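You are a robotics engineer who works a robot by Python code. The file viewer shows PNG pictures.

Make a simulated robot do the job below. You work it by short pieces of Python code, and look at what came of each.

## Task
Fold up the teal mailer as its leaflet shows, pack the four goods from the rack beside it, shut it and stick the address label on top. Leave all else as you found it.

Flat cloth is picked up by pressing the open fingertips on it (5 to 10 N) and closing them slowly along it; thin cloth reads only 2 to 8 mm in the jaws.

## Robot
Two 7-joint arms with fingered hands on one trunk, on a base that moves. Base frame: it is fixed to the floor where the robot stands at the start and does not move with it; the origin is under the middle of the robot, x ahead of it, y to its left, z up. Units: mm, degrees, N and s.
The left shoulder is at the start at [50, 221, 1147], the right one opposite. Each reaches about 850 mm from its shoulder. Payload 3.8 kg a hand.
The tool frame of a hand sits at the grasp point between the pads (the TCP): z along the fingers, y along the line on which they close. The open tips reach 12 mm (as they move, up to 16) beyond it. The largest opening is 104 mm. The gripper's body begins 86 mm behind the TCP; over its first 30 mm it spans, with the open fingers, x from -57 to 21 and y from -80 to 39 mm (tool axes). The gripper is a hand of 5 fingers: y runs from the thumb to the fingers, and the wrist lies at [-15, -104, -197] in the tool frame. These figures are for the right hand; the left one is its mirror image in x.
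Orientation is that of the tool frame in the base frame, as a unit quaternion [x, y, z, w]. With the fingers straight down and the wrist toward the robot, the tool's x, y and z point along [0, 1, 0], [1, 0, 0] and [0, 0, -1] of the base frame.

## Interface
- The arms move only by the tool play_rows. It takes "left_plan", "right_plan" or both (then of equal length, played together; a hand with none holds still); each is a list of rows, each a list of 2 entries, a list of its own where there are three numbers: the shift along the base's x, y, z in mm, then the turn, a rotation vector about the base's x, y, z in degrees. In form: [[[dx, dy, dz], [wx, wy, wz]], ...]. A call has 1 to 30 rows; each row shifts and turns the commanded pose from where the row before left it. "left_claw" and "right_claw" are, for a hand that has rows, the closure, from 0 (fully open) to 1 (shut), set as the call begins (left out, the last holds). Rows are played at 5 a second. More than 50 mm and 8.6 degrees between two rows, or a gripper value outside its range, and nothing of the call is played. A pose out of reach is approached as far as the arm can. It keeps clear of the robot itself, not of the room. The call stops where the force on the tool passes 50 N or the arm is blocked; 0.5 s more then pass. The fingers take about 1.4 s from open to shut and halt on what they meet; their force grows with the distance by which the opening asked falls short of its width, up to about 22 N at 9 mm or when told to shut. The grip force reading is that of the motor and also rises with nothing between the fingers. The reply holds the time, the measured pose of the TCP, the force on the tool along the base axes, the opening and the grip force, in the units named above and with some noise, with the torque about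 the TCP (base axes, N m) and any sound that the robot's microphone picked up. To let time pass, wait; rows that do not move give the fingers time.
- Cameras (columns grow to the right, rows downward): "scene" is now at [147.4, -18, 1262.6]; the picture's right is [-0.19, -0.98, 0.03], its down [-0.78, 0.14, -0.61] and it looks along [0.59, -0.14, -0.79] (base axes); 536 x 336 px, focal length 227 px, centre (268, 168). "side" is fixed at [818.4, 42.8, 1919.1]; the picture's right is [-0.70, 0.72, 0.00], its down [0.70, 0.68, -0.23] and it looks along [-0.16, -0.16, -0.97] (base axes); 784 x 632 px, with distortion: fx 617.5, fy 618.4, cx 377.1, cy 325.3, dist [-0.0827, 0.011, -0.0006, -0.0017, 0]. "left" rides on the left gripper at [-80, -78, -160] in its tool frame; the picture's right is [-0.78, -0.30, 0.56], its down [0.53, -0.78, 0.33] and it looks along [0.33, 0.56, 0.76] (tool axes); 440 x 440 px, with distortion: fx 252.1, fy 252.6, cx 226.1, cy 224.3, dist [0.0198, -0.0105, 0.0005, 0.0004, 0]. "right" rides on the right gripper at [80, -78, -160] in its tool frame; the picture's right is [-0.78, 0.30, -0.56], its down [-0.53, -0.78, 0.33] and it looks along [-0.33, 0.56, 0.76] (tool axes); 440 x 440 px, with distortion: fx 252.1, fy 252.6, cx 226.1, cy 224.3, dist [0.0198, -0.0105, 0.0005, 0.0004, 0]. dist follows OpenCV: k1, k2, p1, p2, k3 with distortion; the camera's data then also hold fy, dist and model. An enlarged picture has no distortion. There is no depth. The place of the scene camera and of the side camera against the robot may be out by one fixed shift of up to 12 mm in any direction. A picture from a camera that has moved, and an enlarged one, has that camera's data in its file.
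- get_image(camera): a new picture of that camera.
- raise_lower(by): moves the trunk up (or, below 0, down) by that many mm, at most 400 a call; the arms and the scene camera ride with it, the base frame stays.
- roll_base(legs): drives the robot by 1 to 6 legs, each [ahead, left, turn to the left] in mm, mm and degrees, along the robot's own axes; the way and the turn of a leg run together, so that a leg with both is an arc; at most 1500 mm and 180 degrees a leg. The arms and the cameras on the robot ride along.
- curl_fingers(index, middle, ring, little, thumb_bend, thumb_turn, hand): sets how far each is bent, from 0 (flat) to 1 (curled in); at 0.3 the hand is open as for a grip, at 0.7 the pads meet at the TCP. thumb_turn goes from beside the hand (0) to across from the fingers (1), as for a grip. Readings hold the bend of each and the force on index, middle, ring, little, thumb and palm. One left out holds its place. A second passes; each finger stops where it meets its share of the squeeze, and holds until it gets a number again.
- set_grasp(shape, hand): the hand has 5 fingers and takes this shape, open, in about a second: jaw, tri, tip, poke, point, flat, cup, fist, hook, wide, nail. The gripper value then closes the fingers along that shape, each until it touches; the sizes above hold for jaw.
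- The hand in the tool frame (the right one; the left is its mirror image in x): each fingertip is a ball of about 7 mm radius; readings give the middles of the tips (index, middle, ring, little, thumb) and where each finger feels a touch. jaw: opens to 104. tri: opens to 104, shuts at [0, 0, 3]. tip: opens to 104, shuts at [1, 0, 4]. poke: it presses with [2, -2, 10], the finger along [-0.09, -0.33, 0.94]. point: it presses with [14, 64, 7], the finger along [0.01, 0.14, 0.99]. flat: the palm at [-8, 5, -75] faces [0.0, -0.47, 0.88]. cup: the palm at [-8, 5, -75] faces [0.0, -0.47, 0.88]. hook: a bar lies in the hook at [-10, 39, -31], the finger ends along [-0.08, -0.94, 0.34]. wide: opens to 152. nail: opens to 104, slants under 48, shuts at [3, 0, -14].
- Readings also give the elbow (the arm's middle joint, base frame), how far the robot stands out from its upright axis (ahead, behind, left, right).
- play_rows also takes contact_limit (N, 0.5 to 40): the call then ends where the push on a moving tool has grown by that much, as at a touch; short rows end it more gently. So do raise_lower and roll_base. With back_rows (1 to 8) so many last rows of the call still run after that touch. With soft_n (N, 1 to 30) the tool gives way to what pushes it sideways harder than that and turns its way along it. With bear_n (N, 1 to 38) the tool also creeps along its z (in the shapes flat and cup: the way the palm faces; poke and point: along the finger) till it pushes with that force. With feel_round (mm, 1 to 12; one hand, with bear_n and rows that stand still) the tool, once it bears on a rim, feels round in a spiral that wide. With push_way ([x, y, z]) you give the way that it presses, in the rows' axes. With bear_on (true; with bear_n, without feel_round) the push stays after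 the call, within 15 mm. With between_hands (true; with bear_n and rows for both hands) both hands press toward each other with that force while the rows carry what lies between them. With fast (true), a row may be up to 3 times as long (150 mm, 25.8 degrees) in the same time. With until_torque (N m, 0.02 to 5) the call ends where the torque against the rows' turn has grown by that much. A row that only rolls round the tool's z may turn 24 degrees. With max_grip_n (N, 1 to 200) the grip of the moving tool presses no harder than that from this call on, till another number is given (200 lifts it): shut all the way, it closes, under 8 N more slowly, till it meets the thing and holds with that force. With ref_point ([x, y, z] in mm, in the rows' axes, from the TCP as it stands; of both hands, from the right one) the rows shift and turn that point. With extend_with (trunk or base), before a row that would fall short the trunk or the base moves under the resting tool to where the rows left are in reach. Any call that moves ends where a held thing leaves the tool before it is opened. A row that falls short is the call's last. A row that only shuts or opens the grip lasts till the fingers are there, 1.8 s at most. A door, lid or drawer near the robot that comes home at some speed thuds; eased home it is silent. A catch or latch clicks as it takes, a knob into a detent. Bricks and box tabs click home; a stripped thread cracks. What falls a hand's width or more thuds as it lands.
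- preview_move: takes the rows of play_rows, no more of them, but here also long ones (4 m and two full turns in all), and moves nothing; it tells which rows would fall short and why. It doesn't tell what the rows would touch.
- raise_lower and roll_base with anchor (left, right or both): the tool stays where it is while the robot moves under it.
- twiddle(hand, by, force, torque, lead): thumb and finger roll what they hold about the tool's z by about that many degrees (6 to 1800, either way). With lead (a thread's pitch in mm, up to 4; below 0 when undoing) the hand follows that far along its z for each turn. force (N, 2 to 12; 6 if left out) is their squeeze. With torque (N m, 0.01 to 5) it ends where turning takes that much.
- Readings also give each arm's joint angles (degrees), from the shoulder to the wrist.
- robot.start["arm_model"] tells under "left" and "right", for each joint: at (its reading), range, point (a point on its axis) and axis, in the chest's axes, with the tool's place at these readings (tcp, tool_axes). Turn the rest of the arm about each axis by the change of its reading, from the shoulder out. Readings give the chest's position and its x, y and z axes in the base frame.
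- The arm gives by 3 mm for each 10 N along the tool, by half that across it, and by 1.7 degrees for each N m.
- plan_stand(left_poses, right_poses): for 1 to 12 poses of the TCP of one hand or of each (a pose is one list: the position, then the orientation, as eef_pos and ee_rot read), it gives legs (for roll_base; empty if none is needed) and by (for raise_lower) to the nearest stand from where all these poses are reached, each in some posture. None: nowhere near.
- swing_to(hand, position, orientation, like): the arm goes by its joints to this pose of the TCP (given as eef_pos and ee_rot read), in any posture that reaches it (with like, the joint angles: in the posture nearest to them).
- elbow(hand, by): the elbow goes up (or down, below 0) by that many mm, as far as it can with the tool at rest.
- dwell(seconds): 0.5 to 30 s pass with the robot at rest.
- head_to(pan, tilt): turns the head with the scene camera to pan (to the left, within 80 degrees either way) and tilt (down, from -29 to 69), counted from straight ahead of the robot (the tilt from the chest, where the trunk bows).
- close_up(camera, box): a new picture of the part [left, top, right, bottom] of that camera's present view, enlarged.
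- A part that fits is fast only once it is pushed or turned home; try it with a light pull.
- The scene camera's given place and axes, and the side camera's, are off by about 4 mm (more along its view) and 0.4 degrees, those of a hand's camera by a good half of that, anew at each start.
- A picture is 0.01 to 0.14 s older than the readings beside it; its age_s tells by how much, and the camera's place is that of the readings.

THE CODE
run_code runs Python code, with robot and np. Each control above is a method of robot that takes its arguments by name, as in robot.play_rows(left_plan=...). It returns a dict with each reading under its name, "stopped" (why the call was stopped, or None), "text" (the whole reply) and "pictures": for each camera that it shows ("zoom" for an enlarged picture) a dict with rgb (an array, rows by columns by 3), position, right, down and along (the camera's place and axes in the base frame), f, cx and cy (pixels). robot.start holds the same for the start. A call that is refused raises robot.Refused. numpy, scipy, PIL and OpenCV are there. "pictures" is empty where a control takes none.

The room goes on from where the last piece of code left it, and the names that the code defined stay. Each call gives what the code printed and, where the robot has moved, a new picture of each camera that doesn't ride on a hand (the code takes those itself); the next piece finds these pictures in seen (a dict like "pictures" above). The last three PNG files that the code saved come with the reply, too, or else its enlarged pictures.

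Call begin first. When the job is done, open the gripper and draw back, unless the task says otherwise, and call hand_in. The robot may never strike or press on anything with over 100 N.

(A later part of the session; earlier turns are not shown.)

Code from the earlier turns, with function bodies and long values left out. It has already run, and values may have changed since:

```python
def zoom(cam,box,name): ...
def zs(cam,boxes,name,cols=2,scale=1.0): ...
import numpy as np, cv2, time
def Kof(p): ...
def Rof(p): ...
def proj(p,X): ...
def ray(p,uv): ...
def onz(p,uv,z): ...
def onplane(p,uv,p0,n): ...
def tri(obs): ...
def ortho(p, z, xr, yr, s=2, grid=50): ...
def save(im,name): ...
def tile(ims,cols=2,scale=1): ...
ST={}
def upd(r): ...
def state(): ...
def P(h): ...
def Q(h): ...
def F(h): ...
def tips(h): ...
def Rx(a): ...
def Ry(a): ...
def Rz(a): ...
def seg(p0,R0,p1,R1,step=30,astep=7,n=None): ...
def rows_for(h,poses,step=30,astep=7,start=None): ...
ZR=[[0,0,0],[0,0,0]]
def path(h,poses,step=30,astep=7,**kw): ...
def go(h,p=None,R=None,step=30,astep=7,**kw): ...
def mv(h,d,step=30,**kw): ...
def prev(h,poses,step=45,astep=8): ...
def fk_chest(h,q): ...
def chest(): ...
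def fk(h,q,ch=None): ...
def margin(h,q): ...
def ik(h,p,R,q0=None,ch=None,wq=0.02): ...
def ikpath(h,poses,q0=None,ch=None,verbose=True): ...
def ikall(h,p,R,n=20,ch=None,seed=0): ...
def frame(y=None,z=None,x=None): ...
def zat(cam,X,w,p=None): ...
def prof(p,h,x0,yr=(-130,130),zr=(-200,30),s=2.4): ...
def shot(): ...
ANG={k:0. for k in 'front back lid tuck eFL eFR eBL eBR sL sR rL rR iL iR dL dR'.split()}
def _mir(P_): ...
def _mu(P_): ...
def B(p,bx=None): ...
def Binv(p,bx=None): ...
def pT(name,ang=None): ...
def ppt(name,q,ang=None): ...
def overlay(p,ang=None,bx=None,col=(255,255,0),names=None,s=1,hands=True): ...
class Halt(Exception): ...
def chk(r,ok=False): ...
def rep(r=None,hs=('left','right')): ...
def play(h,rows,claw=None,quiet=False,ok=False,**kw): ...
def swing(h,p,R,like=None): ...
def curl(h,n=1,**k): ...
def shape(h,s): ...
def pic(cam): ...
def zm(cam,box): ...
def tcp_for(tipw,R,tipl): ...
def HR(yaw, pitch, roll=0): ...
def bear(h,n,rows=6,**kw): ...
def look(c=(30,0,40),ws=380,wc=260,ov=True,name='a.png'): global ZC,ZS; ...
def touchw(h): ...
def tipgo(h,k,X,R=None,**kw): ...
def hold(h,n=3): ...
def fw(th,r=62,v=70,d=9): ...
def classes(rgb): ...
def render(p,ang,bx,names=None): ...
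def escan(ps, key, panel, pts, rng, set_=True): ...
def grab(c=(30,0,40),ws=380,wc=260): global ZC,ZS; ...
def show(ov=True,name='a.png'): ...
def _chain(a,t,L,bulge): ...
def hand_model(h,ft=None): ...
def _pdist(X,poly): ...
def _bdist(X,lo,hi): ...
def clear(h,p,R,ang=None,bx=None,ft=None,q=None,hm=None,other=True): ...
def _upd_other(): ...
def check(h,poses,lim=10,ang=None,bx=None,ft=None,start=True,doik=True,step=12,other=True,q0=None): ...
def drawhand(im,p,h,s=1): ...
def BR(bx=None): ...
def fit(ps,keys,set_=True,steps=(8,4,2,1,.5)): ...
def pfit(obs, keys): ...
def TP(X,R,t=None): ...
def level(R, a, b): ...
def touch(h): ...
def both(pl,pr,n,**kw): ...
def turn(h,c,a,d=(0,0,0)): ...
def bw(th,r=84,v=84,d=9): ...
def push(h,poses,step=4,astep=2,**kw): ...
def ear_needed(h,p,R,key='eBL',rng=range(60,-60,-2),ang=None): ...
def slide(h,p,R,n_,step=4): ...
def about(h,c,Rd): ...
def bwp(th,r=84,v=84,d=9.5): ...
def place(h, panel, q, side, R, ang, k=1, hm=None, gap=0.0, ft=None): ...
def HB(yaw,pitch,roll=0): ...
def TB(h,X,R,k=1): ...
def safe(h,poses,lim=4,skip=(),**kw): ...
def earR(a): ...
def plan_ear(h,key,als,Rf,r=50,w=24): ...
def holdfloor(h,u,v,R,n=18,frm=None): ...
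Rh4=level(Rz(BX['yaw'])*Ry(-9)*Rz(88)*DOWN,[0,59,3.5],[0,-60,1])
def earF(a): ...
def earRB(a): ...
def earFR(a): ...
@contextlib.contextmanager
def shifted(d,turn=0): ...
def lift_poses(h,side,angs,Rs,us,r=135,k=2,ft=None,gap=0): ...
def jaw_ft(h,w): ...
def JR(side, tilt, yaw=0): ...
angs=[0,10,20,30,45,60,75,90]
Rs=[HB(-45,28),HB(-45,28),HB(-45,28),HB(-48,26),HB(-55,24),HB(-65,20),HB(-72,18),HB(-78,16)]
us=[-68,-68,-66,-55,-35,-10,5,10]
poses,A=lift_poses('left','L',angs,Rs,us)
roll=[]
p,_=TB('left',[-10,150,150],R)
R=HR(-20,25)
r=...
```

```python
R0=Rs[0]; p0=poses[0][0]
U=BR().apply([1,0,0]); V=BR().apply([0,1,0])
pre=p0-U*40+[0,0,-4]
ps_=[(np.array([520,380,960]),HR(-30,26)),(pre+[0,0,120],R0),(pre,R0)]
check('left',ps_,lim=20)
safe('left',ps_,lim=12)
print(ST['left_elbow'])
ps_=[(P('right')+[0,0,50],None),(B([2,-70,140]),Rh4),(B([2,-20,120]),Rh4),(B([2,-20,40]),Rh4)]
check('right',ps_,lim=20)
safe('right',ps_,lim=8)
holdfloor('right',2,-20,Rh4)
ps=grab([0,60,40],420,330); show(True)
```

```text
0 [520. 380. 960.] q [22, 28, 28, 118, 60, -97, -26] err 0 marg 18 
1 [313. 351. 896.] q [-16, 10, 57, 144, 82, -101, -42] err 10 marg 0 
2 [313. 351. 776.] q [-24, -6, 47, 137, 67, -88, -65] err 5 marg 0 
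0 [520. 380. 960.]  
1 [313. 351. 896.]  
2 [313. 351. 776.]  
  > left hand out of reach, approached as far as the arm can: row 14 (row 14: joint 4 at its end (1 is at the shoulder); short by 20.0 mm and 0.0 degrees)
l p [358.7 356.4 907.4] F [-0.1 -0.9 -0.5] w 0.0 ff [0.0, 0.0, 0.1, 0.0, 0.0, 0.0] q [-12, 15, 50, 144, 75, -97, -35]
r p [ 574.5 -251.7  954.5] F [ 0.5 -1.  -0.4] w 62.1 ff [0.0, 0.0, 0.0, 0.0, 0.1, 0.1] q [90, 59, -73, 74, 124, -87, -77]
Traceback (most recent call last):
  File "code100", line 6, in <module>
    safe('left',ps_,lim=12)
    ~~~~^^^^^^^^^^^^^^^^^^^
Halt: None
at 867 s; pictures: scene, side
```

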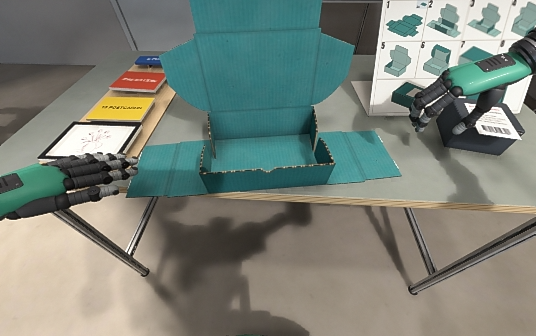

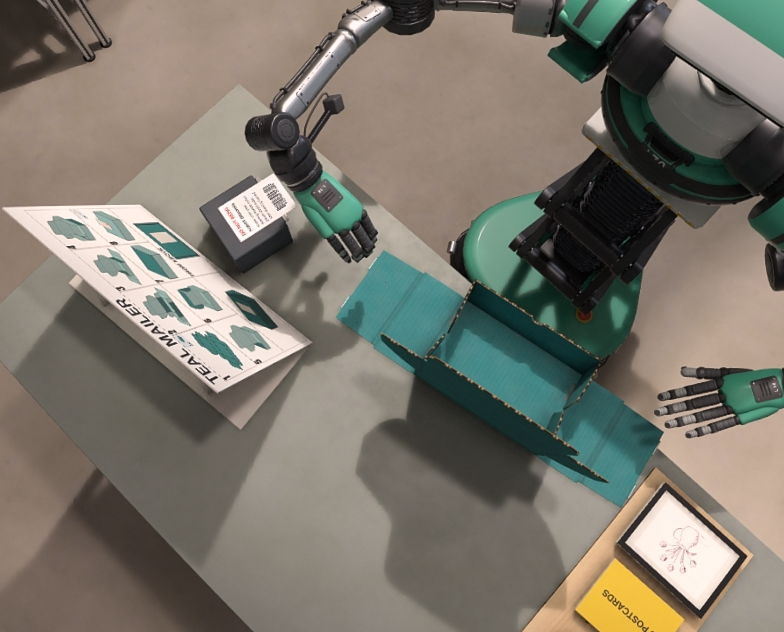

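```python
for d in ([0,0,0],[-30,0,0],[-30,0,30]):
    print(d)
    with shifted(d):
        check('left',[(pre+[15,0,70],R0),(pre+[10,0,0],R0)],lim=15,other=False)
        ikpath('left',poses+roll)
        check('right',[(B([2,-20,8]),Rh4)],start=False,lim=-5,other=False)
```

```text
[0, 0, 0]
0 [328. 351. 846.] q [-22, 4, 50, 143, 73, -92, -49] err 0 marg 0 
1 [323. 351. 776.] q [-25, -2, 44, 136, 68, -85, -62] err 0 marg 5 iL:ring_tip 11
[353. 358. 780.] q [-22   4  42 133  67 -83 -58] err 0.0 0.0 marg 11 elbow [-34. 296. 867.] wrist [243. 453. 950.]
[352. 359. 812.] q [-20   6  44 136  69 -87 -53] err 0.0 0.0 marg 8 elbow [-28. 308. 867.] wrist [243. 455. 982.]
[355. 356. 837.] q [-19   8  45 139  70 -89 -48] err 0.0 0.0 marg 5 elbow [-21. 318. 865.] wrist [ 245.  452. 1006.]
[370. 355. 856.] q [-15  12  45 137  74 -91 -47] err 0.0 0.0 marg 7 elbow [ -0. 337. 862.] wrist [ 261.  460. 1021.]
[397. 353. 881.] q [ -7  19  43 132  79 -94 -46] err 0.0 0.0 marg 12 elbow [ 41. 370. 863.] wrist [ 298.  474. 1041.]
[436. 346. 900.] q [  3  25  36 121  85 -97 -50] err 0.0 0.0 marg 18 elbow [ 94. 395. 869.] wrist [ 353.  491. 1049.]
[463. 326. 917.] q [ 12  28  29 115  87 -99 -51] err 0.0 0.0 marg 16 elbow [134. 405. 877.] wrist [ 396.  485. 1059.]
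[481. 297. 925.] q [ 18  28  23 111  89 -99 -52] err 0.0 0.0 marg 16 elbow [162. 401. 881.] wrist [ 430.  467. 1061.]
[524. 217. 960.] q [ 27   6  25  89 109 -99 -69] err 0.0 0.0 marg 16 elbow [210. 299. 860.] wrist [501. 437. 929.]
[527. 199. 943.] q [ 27  10  19  94 100 -98 -65] err 0.0 0.0 marg 17 elbow [211. 315. 863.] wrist [504. 420. 970.]
[529. 187. 921.] q [ 29  15  11  99  88 -98 -60] err 0.0 0.0 marg 17 elbow [218. 335. 872.] wrist [ 509.  389. 1015.]
[528. 190. 902.] q [  37   25   -5  103   74 -100  -49] err 0.0 0.0 marg 15 elbow [244. 374. 903.] wrist [ 520.  328. 1078.]
[526. 206. 895.] q [  41   31  -13  103   73 -101  -45] err 0.0 0.0 marg 14 elbow [253. 400. 926.] wrist [ 523.  311. 1092.]
0 [562.  67. 860.] q [85, 29, -83, 87, 99, -56, -50] err 0 marg 52 
[-30, 0, 0]
0 [328. 351. 846.] q [-18, 9, 45, 140, 70, -90, -46] err 0 marg 4 
1 [323. 351. 776.] q [-22, 3, 40, 133, 66, -83, -58] err 0 marg 8 iL:ring_tip 11
[353. 358. 780.] q [-17   8  38 130  65 -82 -54] err 0.0 0.0 marg 14 elbow [-41. 313. 860.] wrist [243. 453. 950.]
[352. 359. 812.] q [-16  10  40 133  66 -86 -50] err 0.0 0.0 marg 11 elbow [-34. 325. 860.] wrist [243. 455. 982.]
[355. 356. 837.] q [-14  12  41 135  67 -88 -45] err 0.0 0.0 marg 9 elbow [-25. 335. 860.] wrist [ 245.  452. 1006.]
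[370. 355. 856.] q [-10  15  41 133  71 -90 -44] err 0.0 0.0 marg 11 elbow [ -4. 350. 858.] wrist [ 261.  460. 1021.]
[397. 353. 881.] q [ -2  22  38 127  76 -94 -45] err 0.0 0.0 marg 17 elbow [ 38. 379. 863.] wrist [ 298.  474. 1041.]
[436. 346. 900.] q [  9  26  32 116  82 -97 -50] err 0.0 0.0 marg 18 elbow [ 91. 398. 872.] wrist [ 353.  491. 1049.]
[463. 326. 917.] q [ 18  28  25 109  85 -98 -52] err 0.0 0.0 marg 17 elbow [131. 403. 882.] wrist [ 396.  485. 1059.]
[481. 297. 925.] q [ 24  27  19 105  86 -99 -53] err 0.0 0.0 marg 16 elbow [158. 397. 887.] wrist [ 430.  467. 1061.]
[524. 217. 960.] q [  33    7   24   81  107 -100  -71] err 0.0 0.0 marg 15 elbow [207. 300. 873.] wrist [501. 437. 929.]
[527. 199. 943.] q [ 33  10  18  86  97 -98 -68] err 0.0 0.0 marg 17 elbow [207. 314. 876.] wrist [504. 420. 970.]
[529. 187. 921.] q [ 35  14  10  91  86 -98 -62] err 0.0 0.0 marg 17 elbow [213. 331. 884.] wrist [ 509.  389. 1015.]
[528. 190. 902.] q [  42   23   -7   95   72 -100  -52] err 0.0 0.0 marg 15 elbow [237. 363. 914.] wrist [ 520.  328. 1078.]
[526. 206. 895.] q [  46   29  -15   96   71 -101  -49] err 0.0 0.0 marg 14 elbow [244. 388. 935.] wrist [ 523.  311. 1092.]
0 [562.  67. 860.] q [86, 25, -83, 78, 103, -58, -56] err 0 marg 48 
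[-30, 0, 30]
0 [328. 351. 846.] q [-20, 7, 43, 137, 68, -87, -51] err 0 marg 6 
1 [323. 351. 776.] q [-23, 2, 39, 129, 65, -79, -62] err 0 marg 11 iL:ring_tip 11
[353. 358. 780.] q [-18   6  37 126  64 -79 -59] err 0.0 0.0 marg 18 elbow [-45. 305. 890.] wrist [243. 453. 950.]
[352. 359. 812.] q [-17   8  38 130  65 -82 -54] err 0.0 0.0 marg 14 elbow [-41. 314. 890.] wrist [243. 455. 982.]
[355. 356. 837.] q [-16  10  39 132  66 -85 -50] err 0.0 0.0 marg 12 elbow [-34. 322. 890.] wrist [ 245.  452. 1006.]
[370. 355. 856.] q [-12  13  39 131  69 -87 -49] err 0.0 0.0 marg 13 elbow [-14. 338. 887.] wrist [ 261.  460. 1021.]
[397. 353. 881.] q [ -4  19  37 125  74 -91 -50] err 0.0 0.0 marg 19 elbow [ 27. 367. 889.] wrist [ 298.  474. 1041.]
[436. 346. 900.] q [  7  24  31 114  80 -95 -54] err 0.0 0.0 marg 20 elbow [ 80. 388. 896.] wrist [ 353.  491. 1049.]
[463. 326. 917.] q [ 15  26  25 108  83 -97 -56] err 0.0 0.0 marg 18 elbow [120. 394. 904.] wrist [ 396.  485. 1059.]
[481. 297. 925.] q [ 21  25  20 103  84 -98 -58] err 0.0 0.0 marg 17 elbow [148. 389. 909.] wrist [ 430.  467. 1061.]
[524. 217. 960.] q [  32    8   23   77  108 -100  -76] err 0.0 0.0 marg 15 elbow [201. 305. 901.] wrist [501. 437. 929.]
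[527. 199. 943.] q [ 31  11  17  83  98 -98 -73] err 0.0 0.0 marg 17 elbow [199. 317. 902.] wrist [504. 420. 970.]
[529. 187. 921.] q [ 32  15   9  89  86 -96 -67] err 0.0 0.0 marg 19 elbow [203. 332. 909.] wrist [ 509.  389. 1015.]
[528. 190. 902.] q [  38   20   -5   94   69 -100  -56] err 0.0 0.0 marg 15 elbow [226. 352. 931.] wrist [ 520.  328. 1078.]
[526. 206. 895.] q [  42   25  -12   95   67 -101  -53] err 0.0 0.0 marg 14 elbow [234. 374. 947.] wrist [ 523.  311. 1092.]
0 [562.  67. 860.] q [83, 24, -84, 76, 102, -56, -58] err 0 marg 47
at 867 s; pictures: none, as the robot has not moved
```

```python
r=upd(robot.roll_base(legs=[[-25,0,0]],anchor='both')); rep(r); print(ST['chest position'])
pre=p0-U*32+[0,0,-4]
ps_=[(pre+[5,0,70],R0),(pre,R0)]
check('left',ps_,lim=20)
safe('left',ps_,lim=8,step=20)
print(ST['left_elbow'])
ps_=[(P('right')+[0,0,50],None),(B([2,-70,140]),Rh4),(B([2,-20,120]),Rh4),(B([2,-20,40]),Rh4)]
check('right',ps_,lim=20)
safe('right',ps_,lim=8)
holdfloor('right',2,-20,Rh4)
ps=grab([0,60,40],420,330); show(True)
save(tile([overlay(pic('left')),overlay(pic('right'))],scale=1.5),'b.png')
```

```text
l p [359.2 355.5 907. ] F [0.1 0.3 0.8] w 0.0 ff [0.1, 0.0, 0.0, 0.1, 0.0, 0.1] q [-8, 19, 46, 140, 73, -95, -33]
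r p [ 574.7 -251.3  953.3] F [-0.3 -0.3 -0.5] w 62.1 ff [0.0, 0.0, 0.1, 0.0, 0.0, 0.1] q [91, 53, -73, 65, 123, -90, -79]
[32.6, 34.8, 1133.4]
0 [326. 352. 846.] q [-19, 8, 46, 141, 71, -90, -47] err 0 marg 3 
1 [321. 352. 776.] q [-23, 2, 41, 134, 67, -83, -59] err 0 marg 7 iL:ring_tip 13
0 [326. 352. 846.]  
1 [321. 352. 776.]  
l p [320.9 353.5 776.8] F [-0.4  0.5  0.3] w 0.0 ff [0.0, 0.0, 0.0, 0.0, 0.0, 0.0] q [-32, 13, 39, 134, 73, -72, -54]
[-97.9, 337.4, 898.6]
0 [ 574. -251. 1004.] q [96, 52, -72, 64, 123, -94, -75] err 0 marg 21 
1 [570.  17. 992.] q [97, 31, -77, 81, 110, -71, -54] err 0 marg 25 
2 [562.  67. 972.] q [96, 26, -79, 80, 107, -66, -50] err 0 marg 48 
3 [562.  67. 892.] q [89, 26, -82, 80, 104, -60, -54] err 0 marg 49 
0 [ 574. -251. 1004.]  
1 [570.  17. 992.]  
2 [562.  67. 972.]  
3 [562.  67. 892.]  
r p [562.3  63.6 894.8] F [0.6 0.2 0.5] w 62.1 ff [0.0, 0.1, 0.1, 0.1, 0.1, 0.0] q [89, 26, -82, 80, 104, -60, -54]
0 [562.  67. 892.]  
1 [562.  67. 876.]  
r p [562.7  70.  865.5] F [-1.1 -1.  18. ] w 61.1 ff [4.6, 0.0, 0.0, 0.1, 12.8, 0.0] q [86, 25, -82, 78, 102, -58, -55]
at 879 s; pictures: scene, side, a.png, b.png
```

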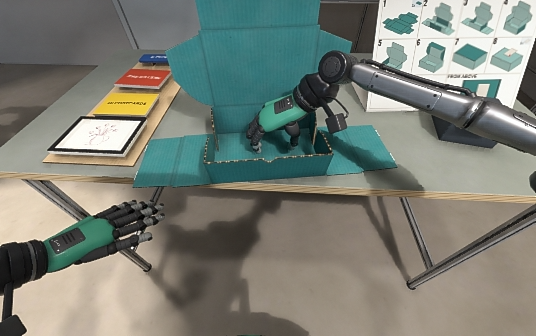

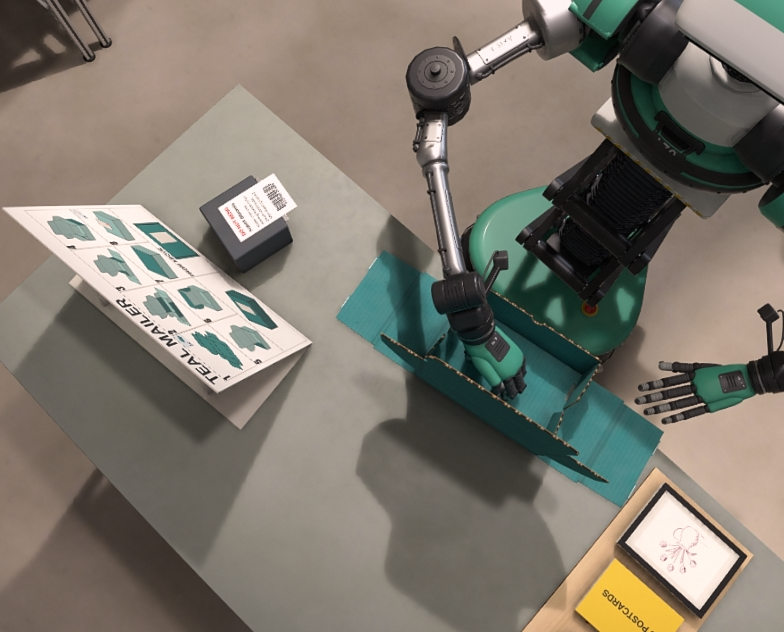

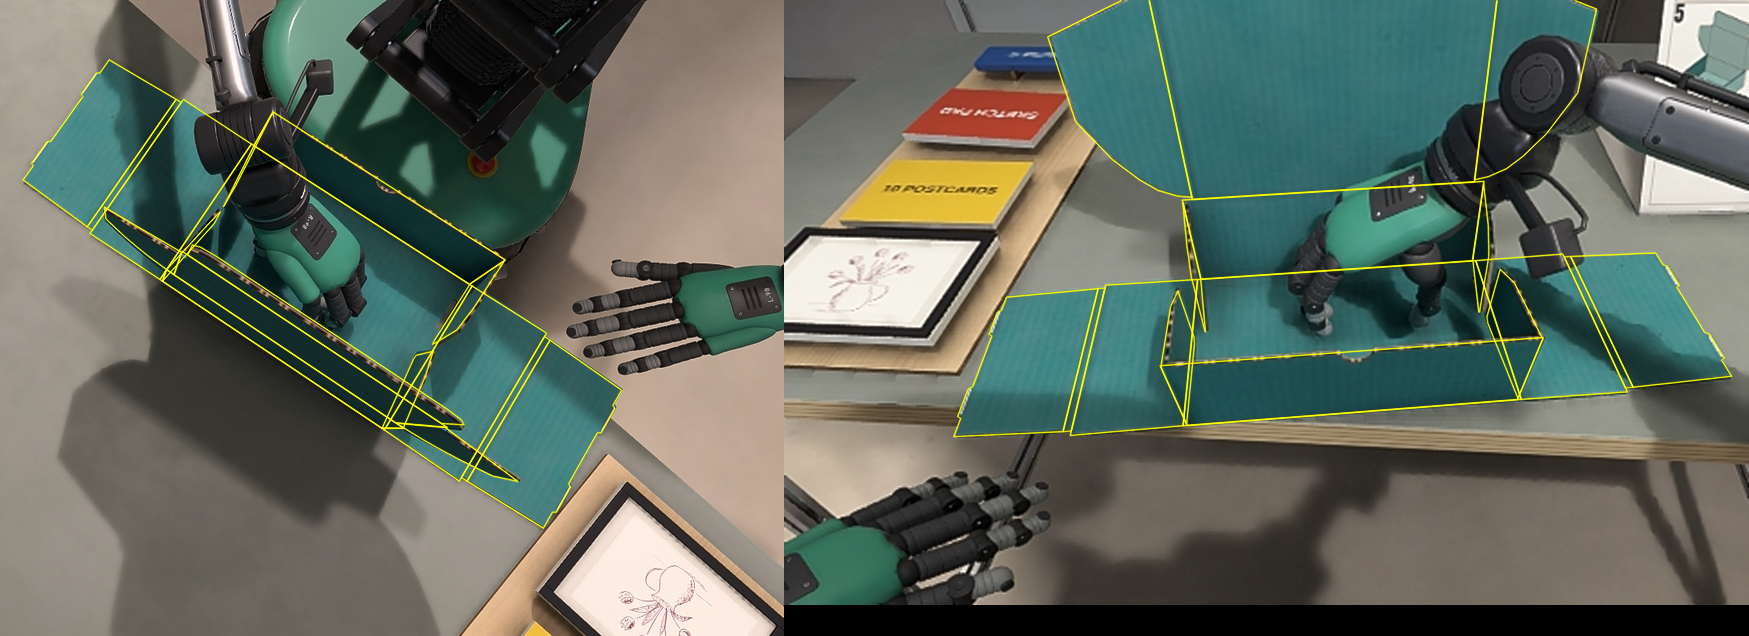

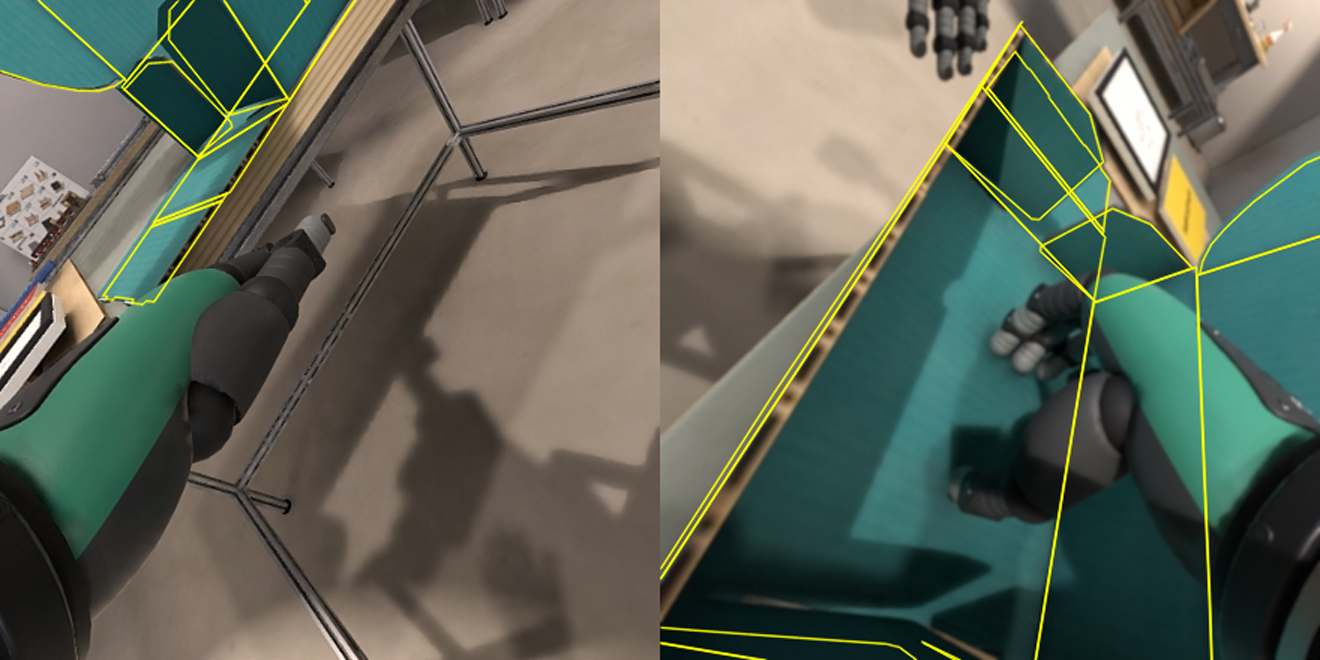

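```python
fit(ps,['x','y','yaw'],set_=False)
poses,A=lift_poses('left','L',angs,Rs,us)
check('left',[(poses[0][0]+[0,0,-3],R0)],lim=20)
r=go('left',poses[0][0]+[0,0,-3],R0,step=6,contact_limit=4,ok=True)
print(Binv(tips('left')).round().tolist())
if not r['stopped']:
    for k in (1,2,3):
        push('left',[poses[k]]); print(angs[k],F('left'),ST['left_finger forces'],F('right'))
ps=grab([0,60,40],420,330); fit(ps,['sL']); show(True)
```

```text
fit x=556.5 y=85.5 yaw=9.8
0 [353. 358. 777.] q [-25, 17, 36, 129, 70, -72, -51] err 0 marg 15 iL:little2 2 table:ring_tip 13
l p [352.  355.6 777.3] F [-0.7 -0.2 -0.1] w 0.0 ff [0.0, 0.0, 0.0, 0.1, 0.0, 0.0] q [-26, 17, 35, 130, 70, -71, -51]
[[-102.0, 232.0, -34.0], [-77.0, 238.0, -34.0], [-69.0, 260.0, -30.0], [-71.0, 292.0, -22.0], [-151.0, 240.0, -17.0]]
10 [ 0.2  0.7 -0.8] [0.0, 0.1, 0.9, 0.1, 0.1, 0.0] [-1.4 -2.1 16.8]
20 [-0.7  0.3 -1.2] [0.0, 0.0, 0.8, 0.0, 0.0, 0.1] [-1.2 -1.9 17.5]
30 [ 0.3  0.6 -1.5] [0.0, 1.3, 0.0, 0.1, 0.0, 0.1] [-1.3 -2.  17.3]
fit sL=34.5
at 887 s; pictures: scene, side, a.png
```

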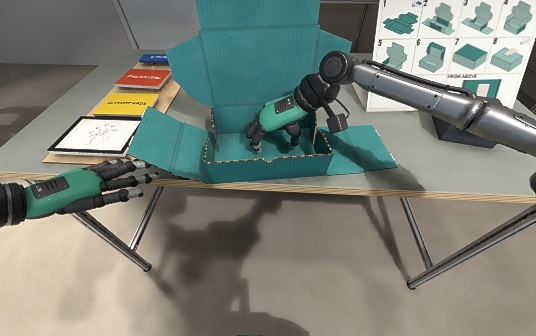

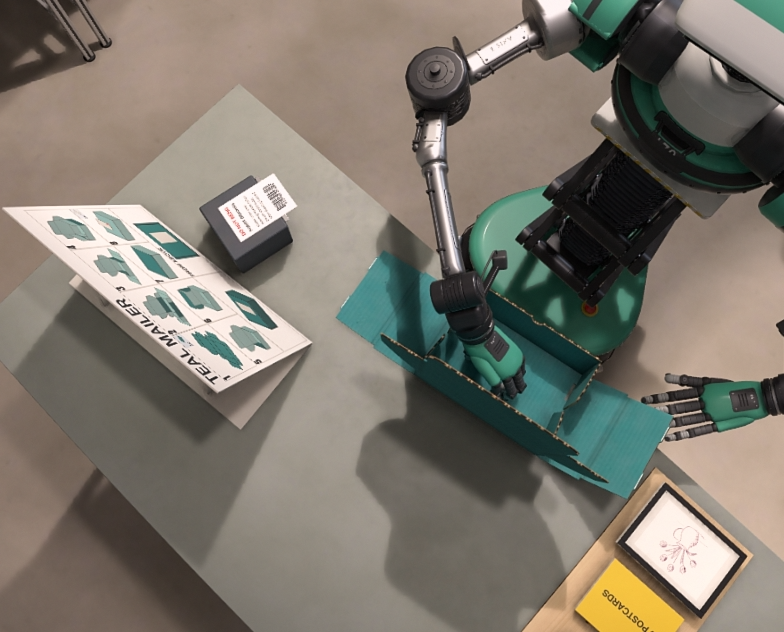

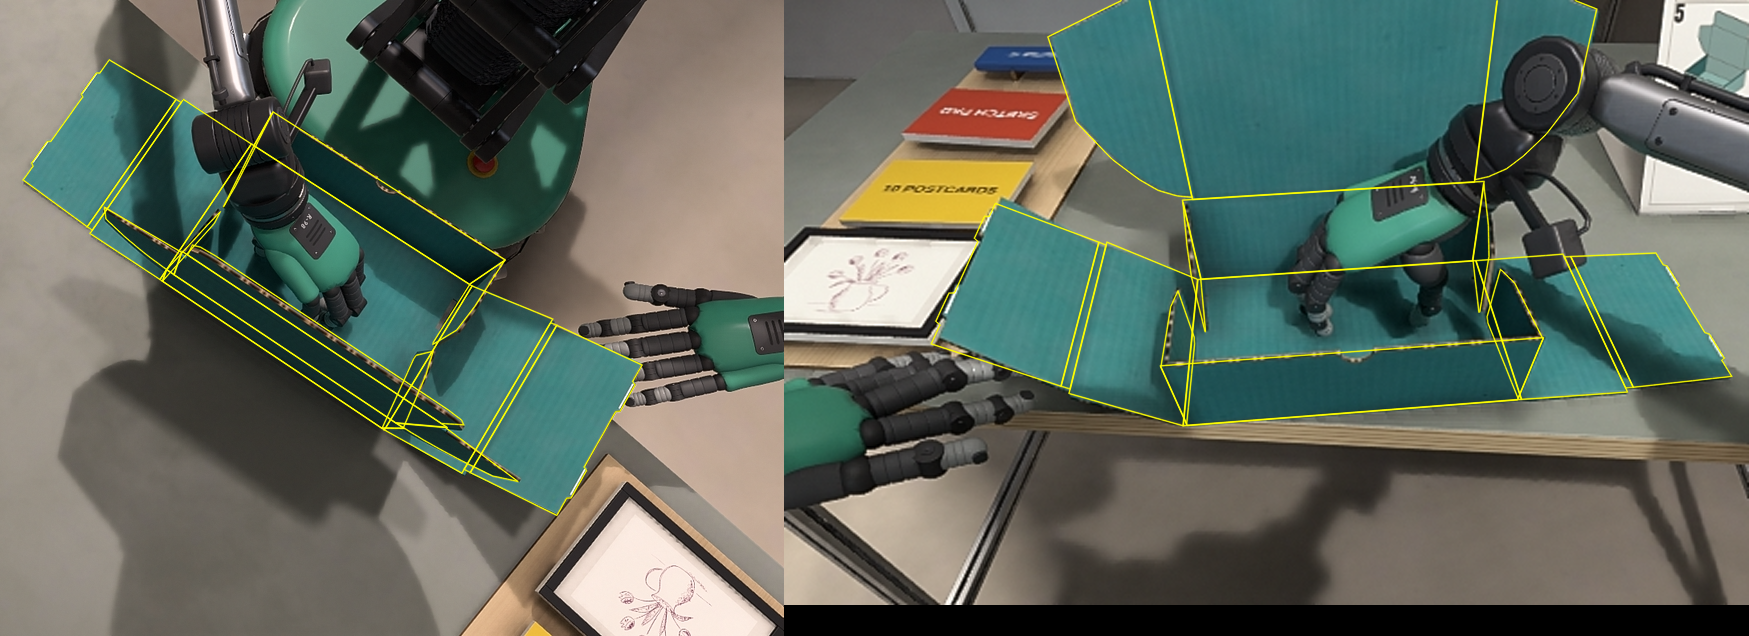

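```python
angs2=[36,40,45,52,60,68,76,84,90]
Rs2=[HB(-50,25),HB(-52,24),HB(-55,24),HB(-60,22),HB(-66,20),HB(-72,18),HB(-78,17),HB(-82,16),HB(-85,16)]
us2=[-45,-35,-22,-8,2,10,16,20,20]
poses2,A2=lift_poses('left','L',angs2,Rs2,us2)
check('left',poses2,ang=A2,lim=8)
for k in range(len(angs2)-2):
    push('left',[poses2[k]]); print(angs2[k],F('left'),ST['left_finger forces'],F('right'))
ps=grab([0,60,60],420,330); ANG['sL']=76; fit(ps,['sL','rL']); show(True)
```

```text
0 [382. 354. 866.] q [-17, 27, 39, 131, 79, -80, -42] err 0 marg 13 iL:middle2 -0
1 [394. 354. 871.] q [-14, 29, 38, 129, 81, -80, -42] err 0 marg 15 iL:index2 0
2 [410. 355. 881.] q [-9, 33, 35, 125, 83, -81, -43] err 0 marg 19 iL:middle_tip 0
3 [430. 353. 890.] q [-3, 36, 32, 119, 87, -83, -46] err 0 marg 25 iL:middle_tip -0
4 [449. 348. 900.] q [4, 39, 27, 113, 91, -85, -50] err 0 marg 30 iL:middle_tip 0
5 [466. 339. 909.] q [11, 40, 22, 107, 95, -88, -54] err 0 marg 27 iL:middle_tip -0
6 [481. 329. 916.] q [19, 41, 16, 101, 97, -91, -57] err 0 marg 24 iL:middle_tip 0
7 [493. 314. 921.] q [25, 40, 11, 97, 98, -93, -59] err 0 marg 22 iL:middle_tip 0
8 [500. 302. 924.] q [28, 39, 8, 95, 98, -94, -60] err 0 marg 21 iL:middle_tip -0
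36 [-0.8  1.5 -1.4] [1.0, 0.2, 0.0, 0.1, 0.0, 0.1] [-2.5 -0.7 16.5]
40 [-0.1  1.  -0.6] [1.0, 0.1, 0.0, 0.0, 0.0, 0.0] [-2.1 -1.7 17.2]
45 [ 0.1  0.5 -1.1] [1.0, 0.0, 0.1, 0.1, 0.0, 0.0] [-2.6 -2.1 17.4]
52 [-0.2  0.8 -1.3] [1.1, 0.1, 0.0, 0.0, 0.0, 0.0] [-1.6 -1.3 17.9]
60 [0.1 0.8 0.1] [0.4, 0.5, 0.0, 0.0, 0.0, 0.1] [-2.9 -1.4 17.8]
68 [-0.4  1.  -1.2] [0.1, 0.8, 0.1, 0.0, 0.0, 0.1] [-2.2 -1.9 17.6]
76 [-0.3  1.5 -0.5] [0.0, 0.8, 0.0, 0.0, 0.0, 0.0] [-2.  -0.7 16.7]
fit sL=77.0 rL=7.0
at 899 s; pictures: scene, side, a.png
```

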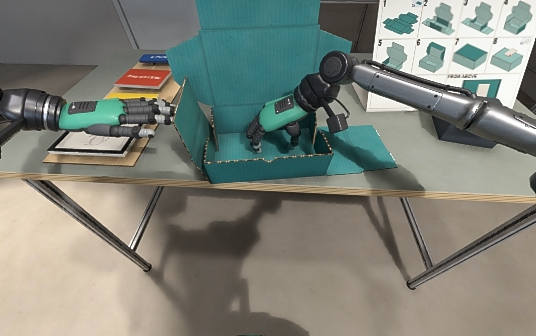

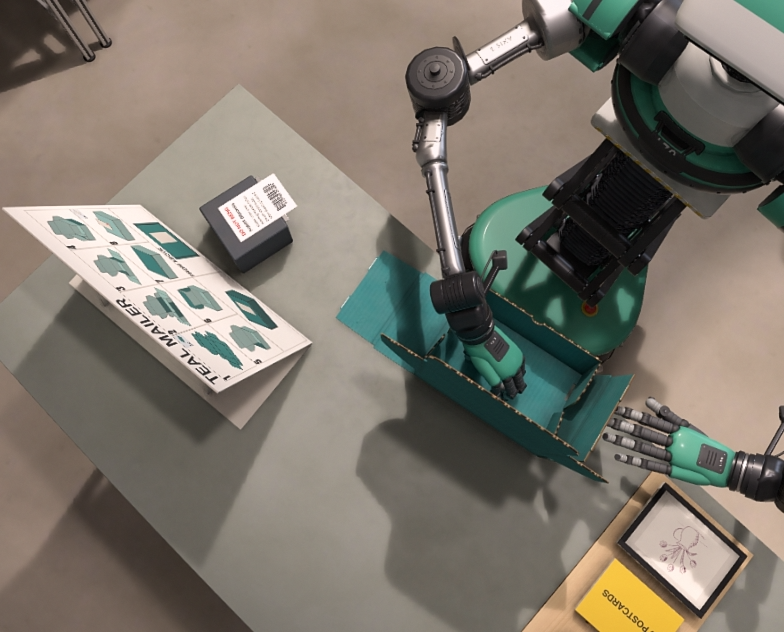

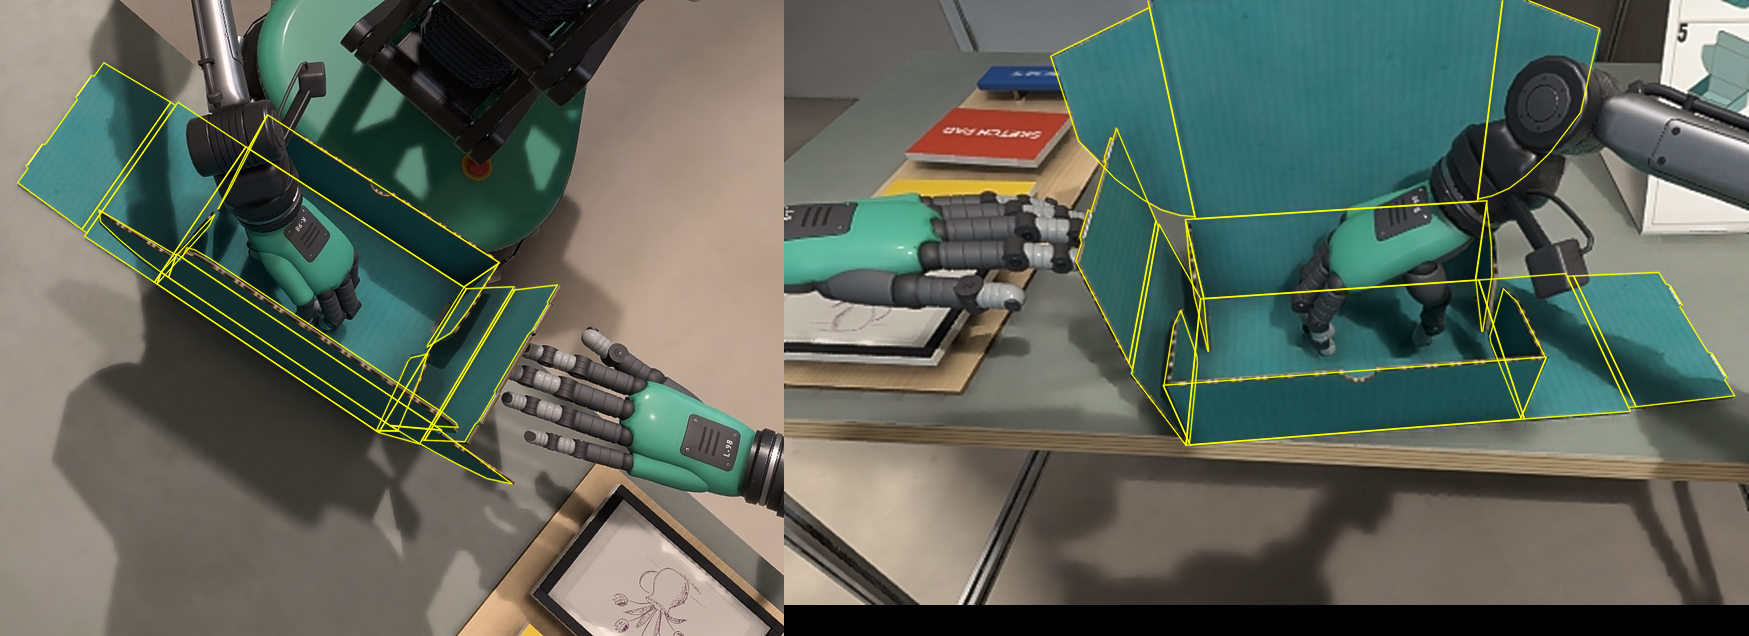

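```python
src='''
def rang(side,s,phi,split=None):
    # phi = total fold of the two rim creases
    an=dict(ANG); an['s'+side]=s
    r=min(phi,90) if split is None else phi*split
    an['r'+side]=r; an['i'+side]=phi-r; return an
'''
open('lib10.py','a').write(src); exec(src)
for phi in (45,70,90,110,135):
    an=rang('L',90,phi); _upd_other(); c=clear('right',P('right'),Q('right'),an); print(phi,c['iL'])
R=HB(-85,16)
seq=[(84,4),(90,4),(90,12),(90,20)]
pp=[place('left','iL',(0,126.7+140),-1,R,rang('L',s,phi),k=1) for s,phi in seq]
for (s,phi),p in zip(seq,pp):
    push('left',[p],step=3); print(s,phi,F('left'),ST['left_finger forces'],F('right'))
ps=grab([0,90,70],300,220); ANG.update(sL=90,rL=20); fit(ps,['sL','rL']); show(True)
save(tile([overlay(pic('left')),overlay(pic('right'))],scale=1.5),'b.png')
```

```text
45 (61.72001946631724, 'palm')
70 (30.18549830643512, 'ring0')
90 (9.332830827499095, 'middle0')
110 (-0.8960570190295476, 'middle1')
135 (21.479960240965042, 'middle1')
84 4 [ 0.3  1.  -0.3] [0.1, 0.7, 0.0, 0.1, 0.0, 0.1] [-1.2 -1.  17.1]
90 4 [-0.8  0.4  0.4] [0.0, 0.6, 0.0, 0.0, 0.0, 0.0] [-2.1 -0.7 17.7]
90 12 [ 0.3  0.1 -0.2] [0.0, 0.5, 0.0, 0.1, 0.0, 0.0] [-1.9 -0.6 17.5]
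90 20 [-0.3  1.8  1.4] [0.0, 1.6, 0.1, 0.0, 0.0, 0.0] [-0.9 -1.1 17.3]
fit sL=89.5 rL=28.0
at 905 s; pictures: scene, side, a.png, b.png
```

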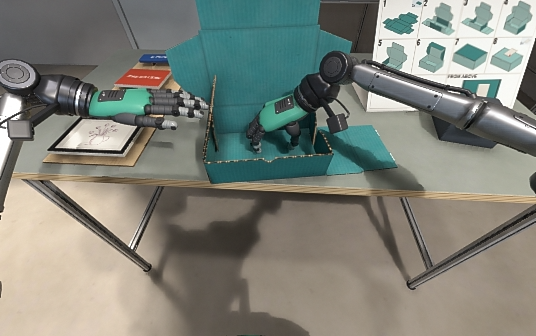

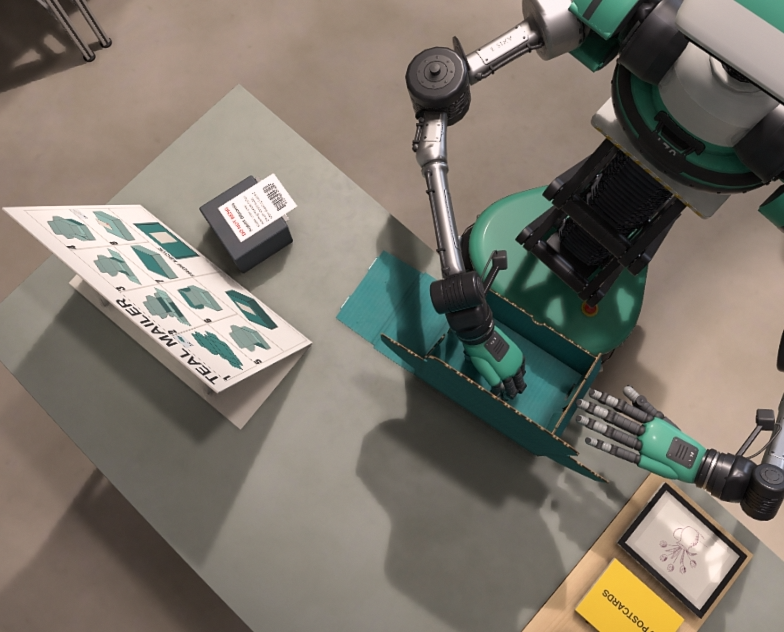

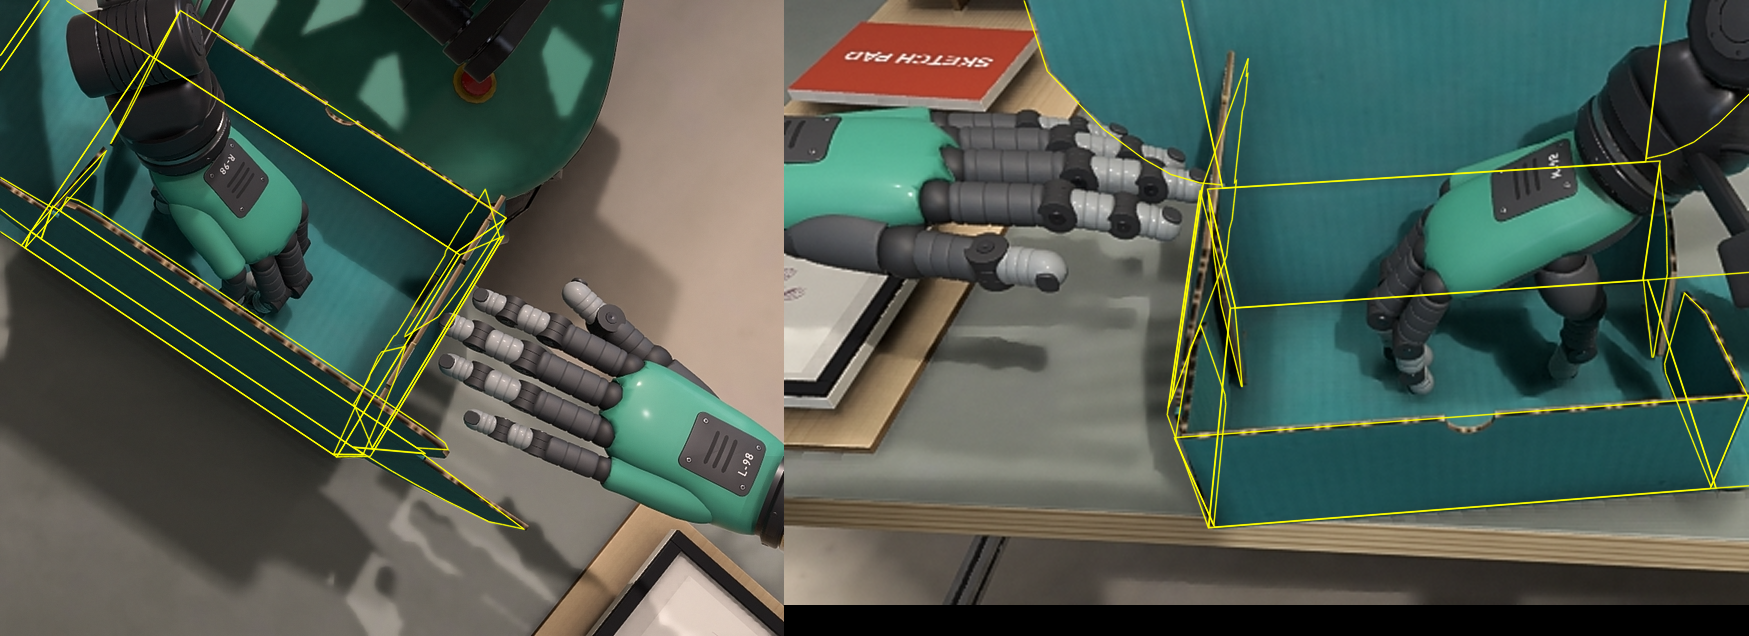

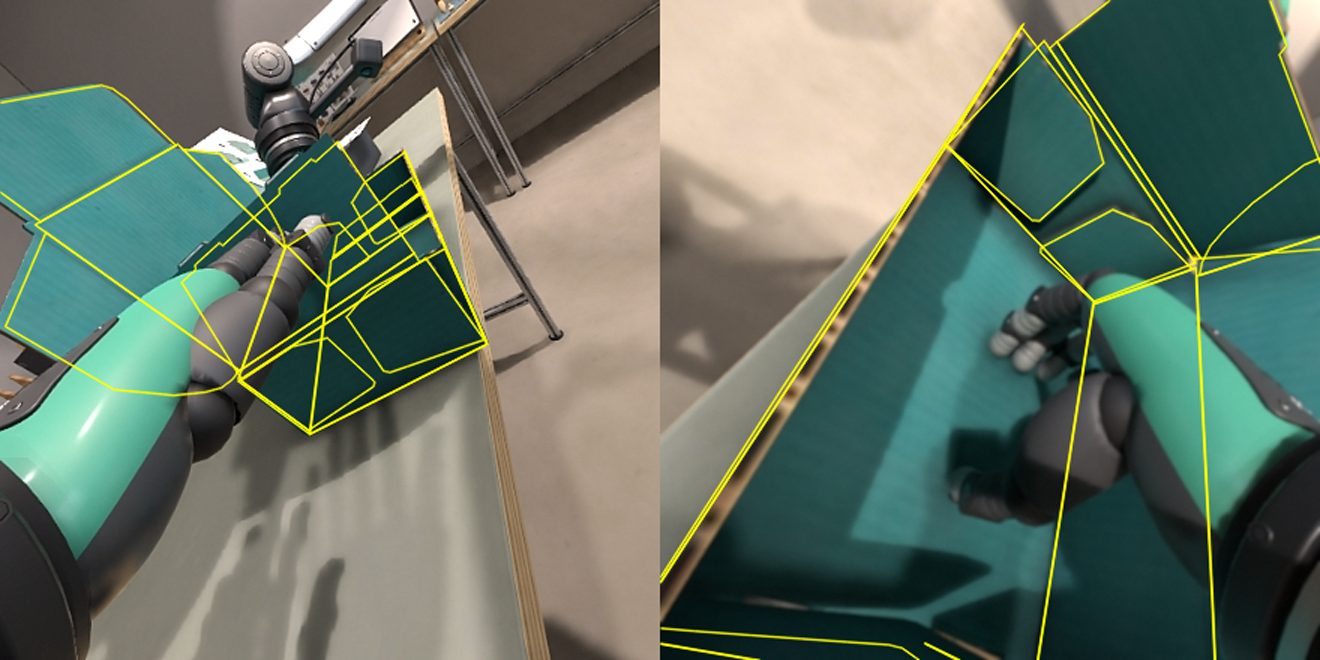

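```python
R=HB(-85,16)
pb=place('left','iL',(0,126.7+140),-1,R,rang('L',55,0),k=1)
go('left',pb[0]+[0,0,8],R,step=10,ok=True)
ps=grab([0,90,70],300,220); ANG.update(sL=64,rL=0); fit(ps,['sL','rL']); show(True)
mv('right',[0,0,18],step=8,ok=True)
play('right',[ZR]*3,claw=0.55)
print(ST['right_fingertips'])
check('right',[(B([2,-40,30]),Rh4),(B([2,-40,13]),Rh4)],lim=30)
for phi in (90,100,110,120):
    an=rang('L',90,phi); c=clear('right',B([2,-40,13]),Rh4,an); print(phi,c['iL'])
```

```text
l p [487.3 382.2 905.1] F [ 0.  -0.7  0. ] w 95.8 ff [0.0, 0.0, 0.0, 0.0, 0.0, 0.0] q [26, 45, 12, 85, 103, -99, -70]
fit sL=64.0 rL=3.0
r p [562.1  68.7 873.3] F [-0.5  0.3 -0.2] w 61.9 ff [0.0, 0.0, 0.0, 0.1, 0.1, 0.0] q [86, 25, -81, 79, 102, -59, -55]
r p [562.4  68.8 873.1] F [ 0.4  0.8 -0.4] w 47.4 ff [0.0, 0.1, 0.0, 0.1, 0.0, 0.0] q [86, 25, -81, 79, 102, -59, -55]
[[5.7, 30.0, 3.3], [-11.4, 30.7, 4.5], [-27.1, 30.7, 0.7], [-43.4, 33.3, -12.8], [0.3, -30.3, 2.7]]
0 [565.  47. 882.] q [87, 28, -80, 80, 103, -60, -56] err 0 marg 51 floor:index_tip 19 eFR:thumb0 21 table:index_tip 21
1 [565.  47. 865.] q [85, 28, -81, 80, 103, -59, -57] err 0 marg 51 floor:index_tip 2 eBR:thumb0 28 eFR:thumb0 20 table:index_tip 4
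90 (31.370550389645082, 'ring1')
100 (26.435556015490725, 'ring1')
110 (26.79702354700065, 'middle1')
120 (33.43037488930268, 'middle1')
at 910 s; pictures: scene, side, a.png
```

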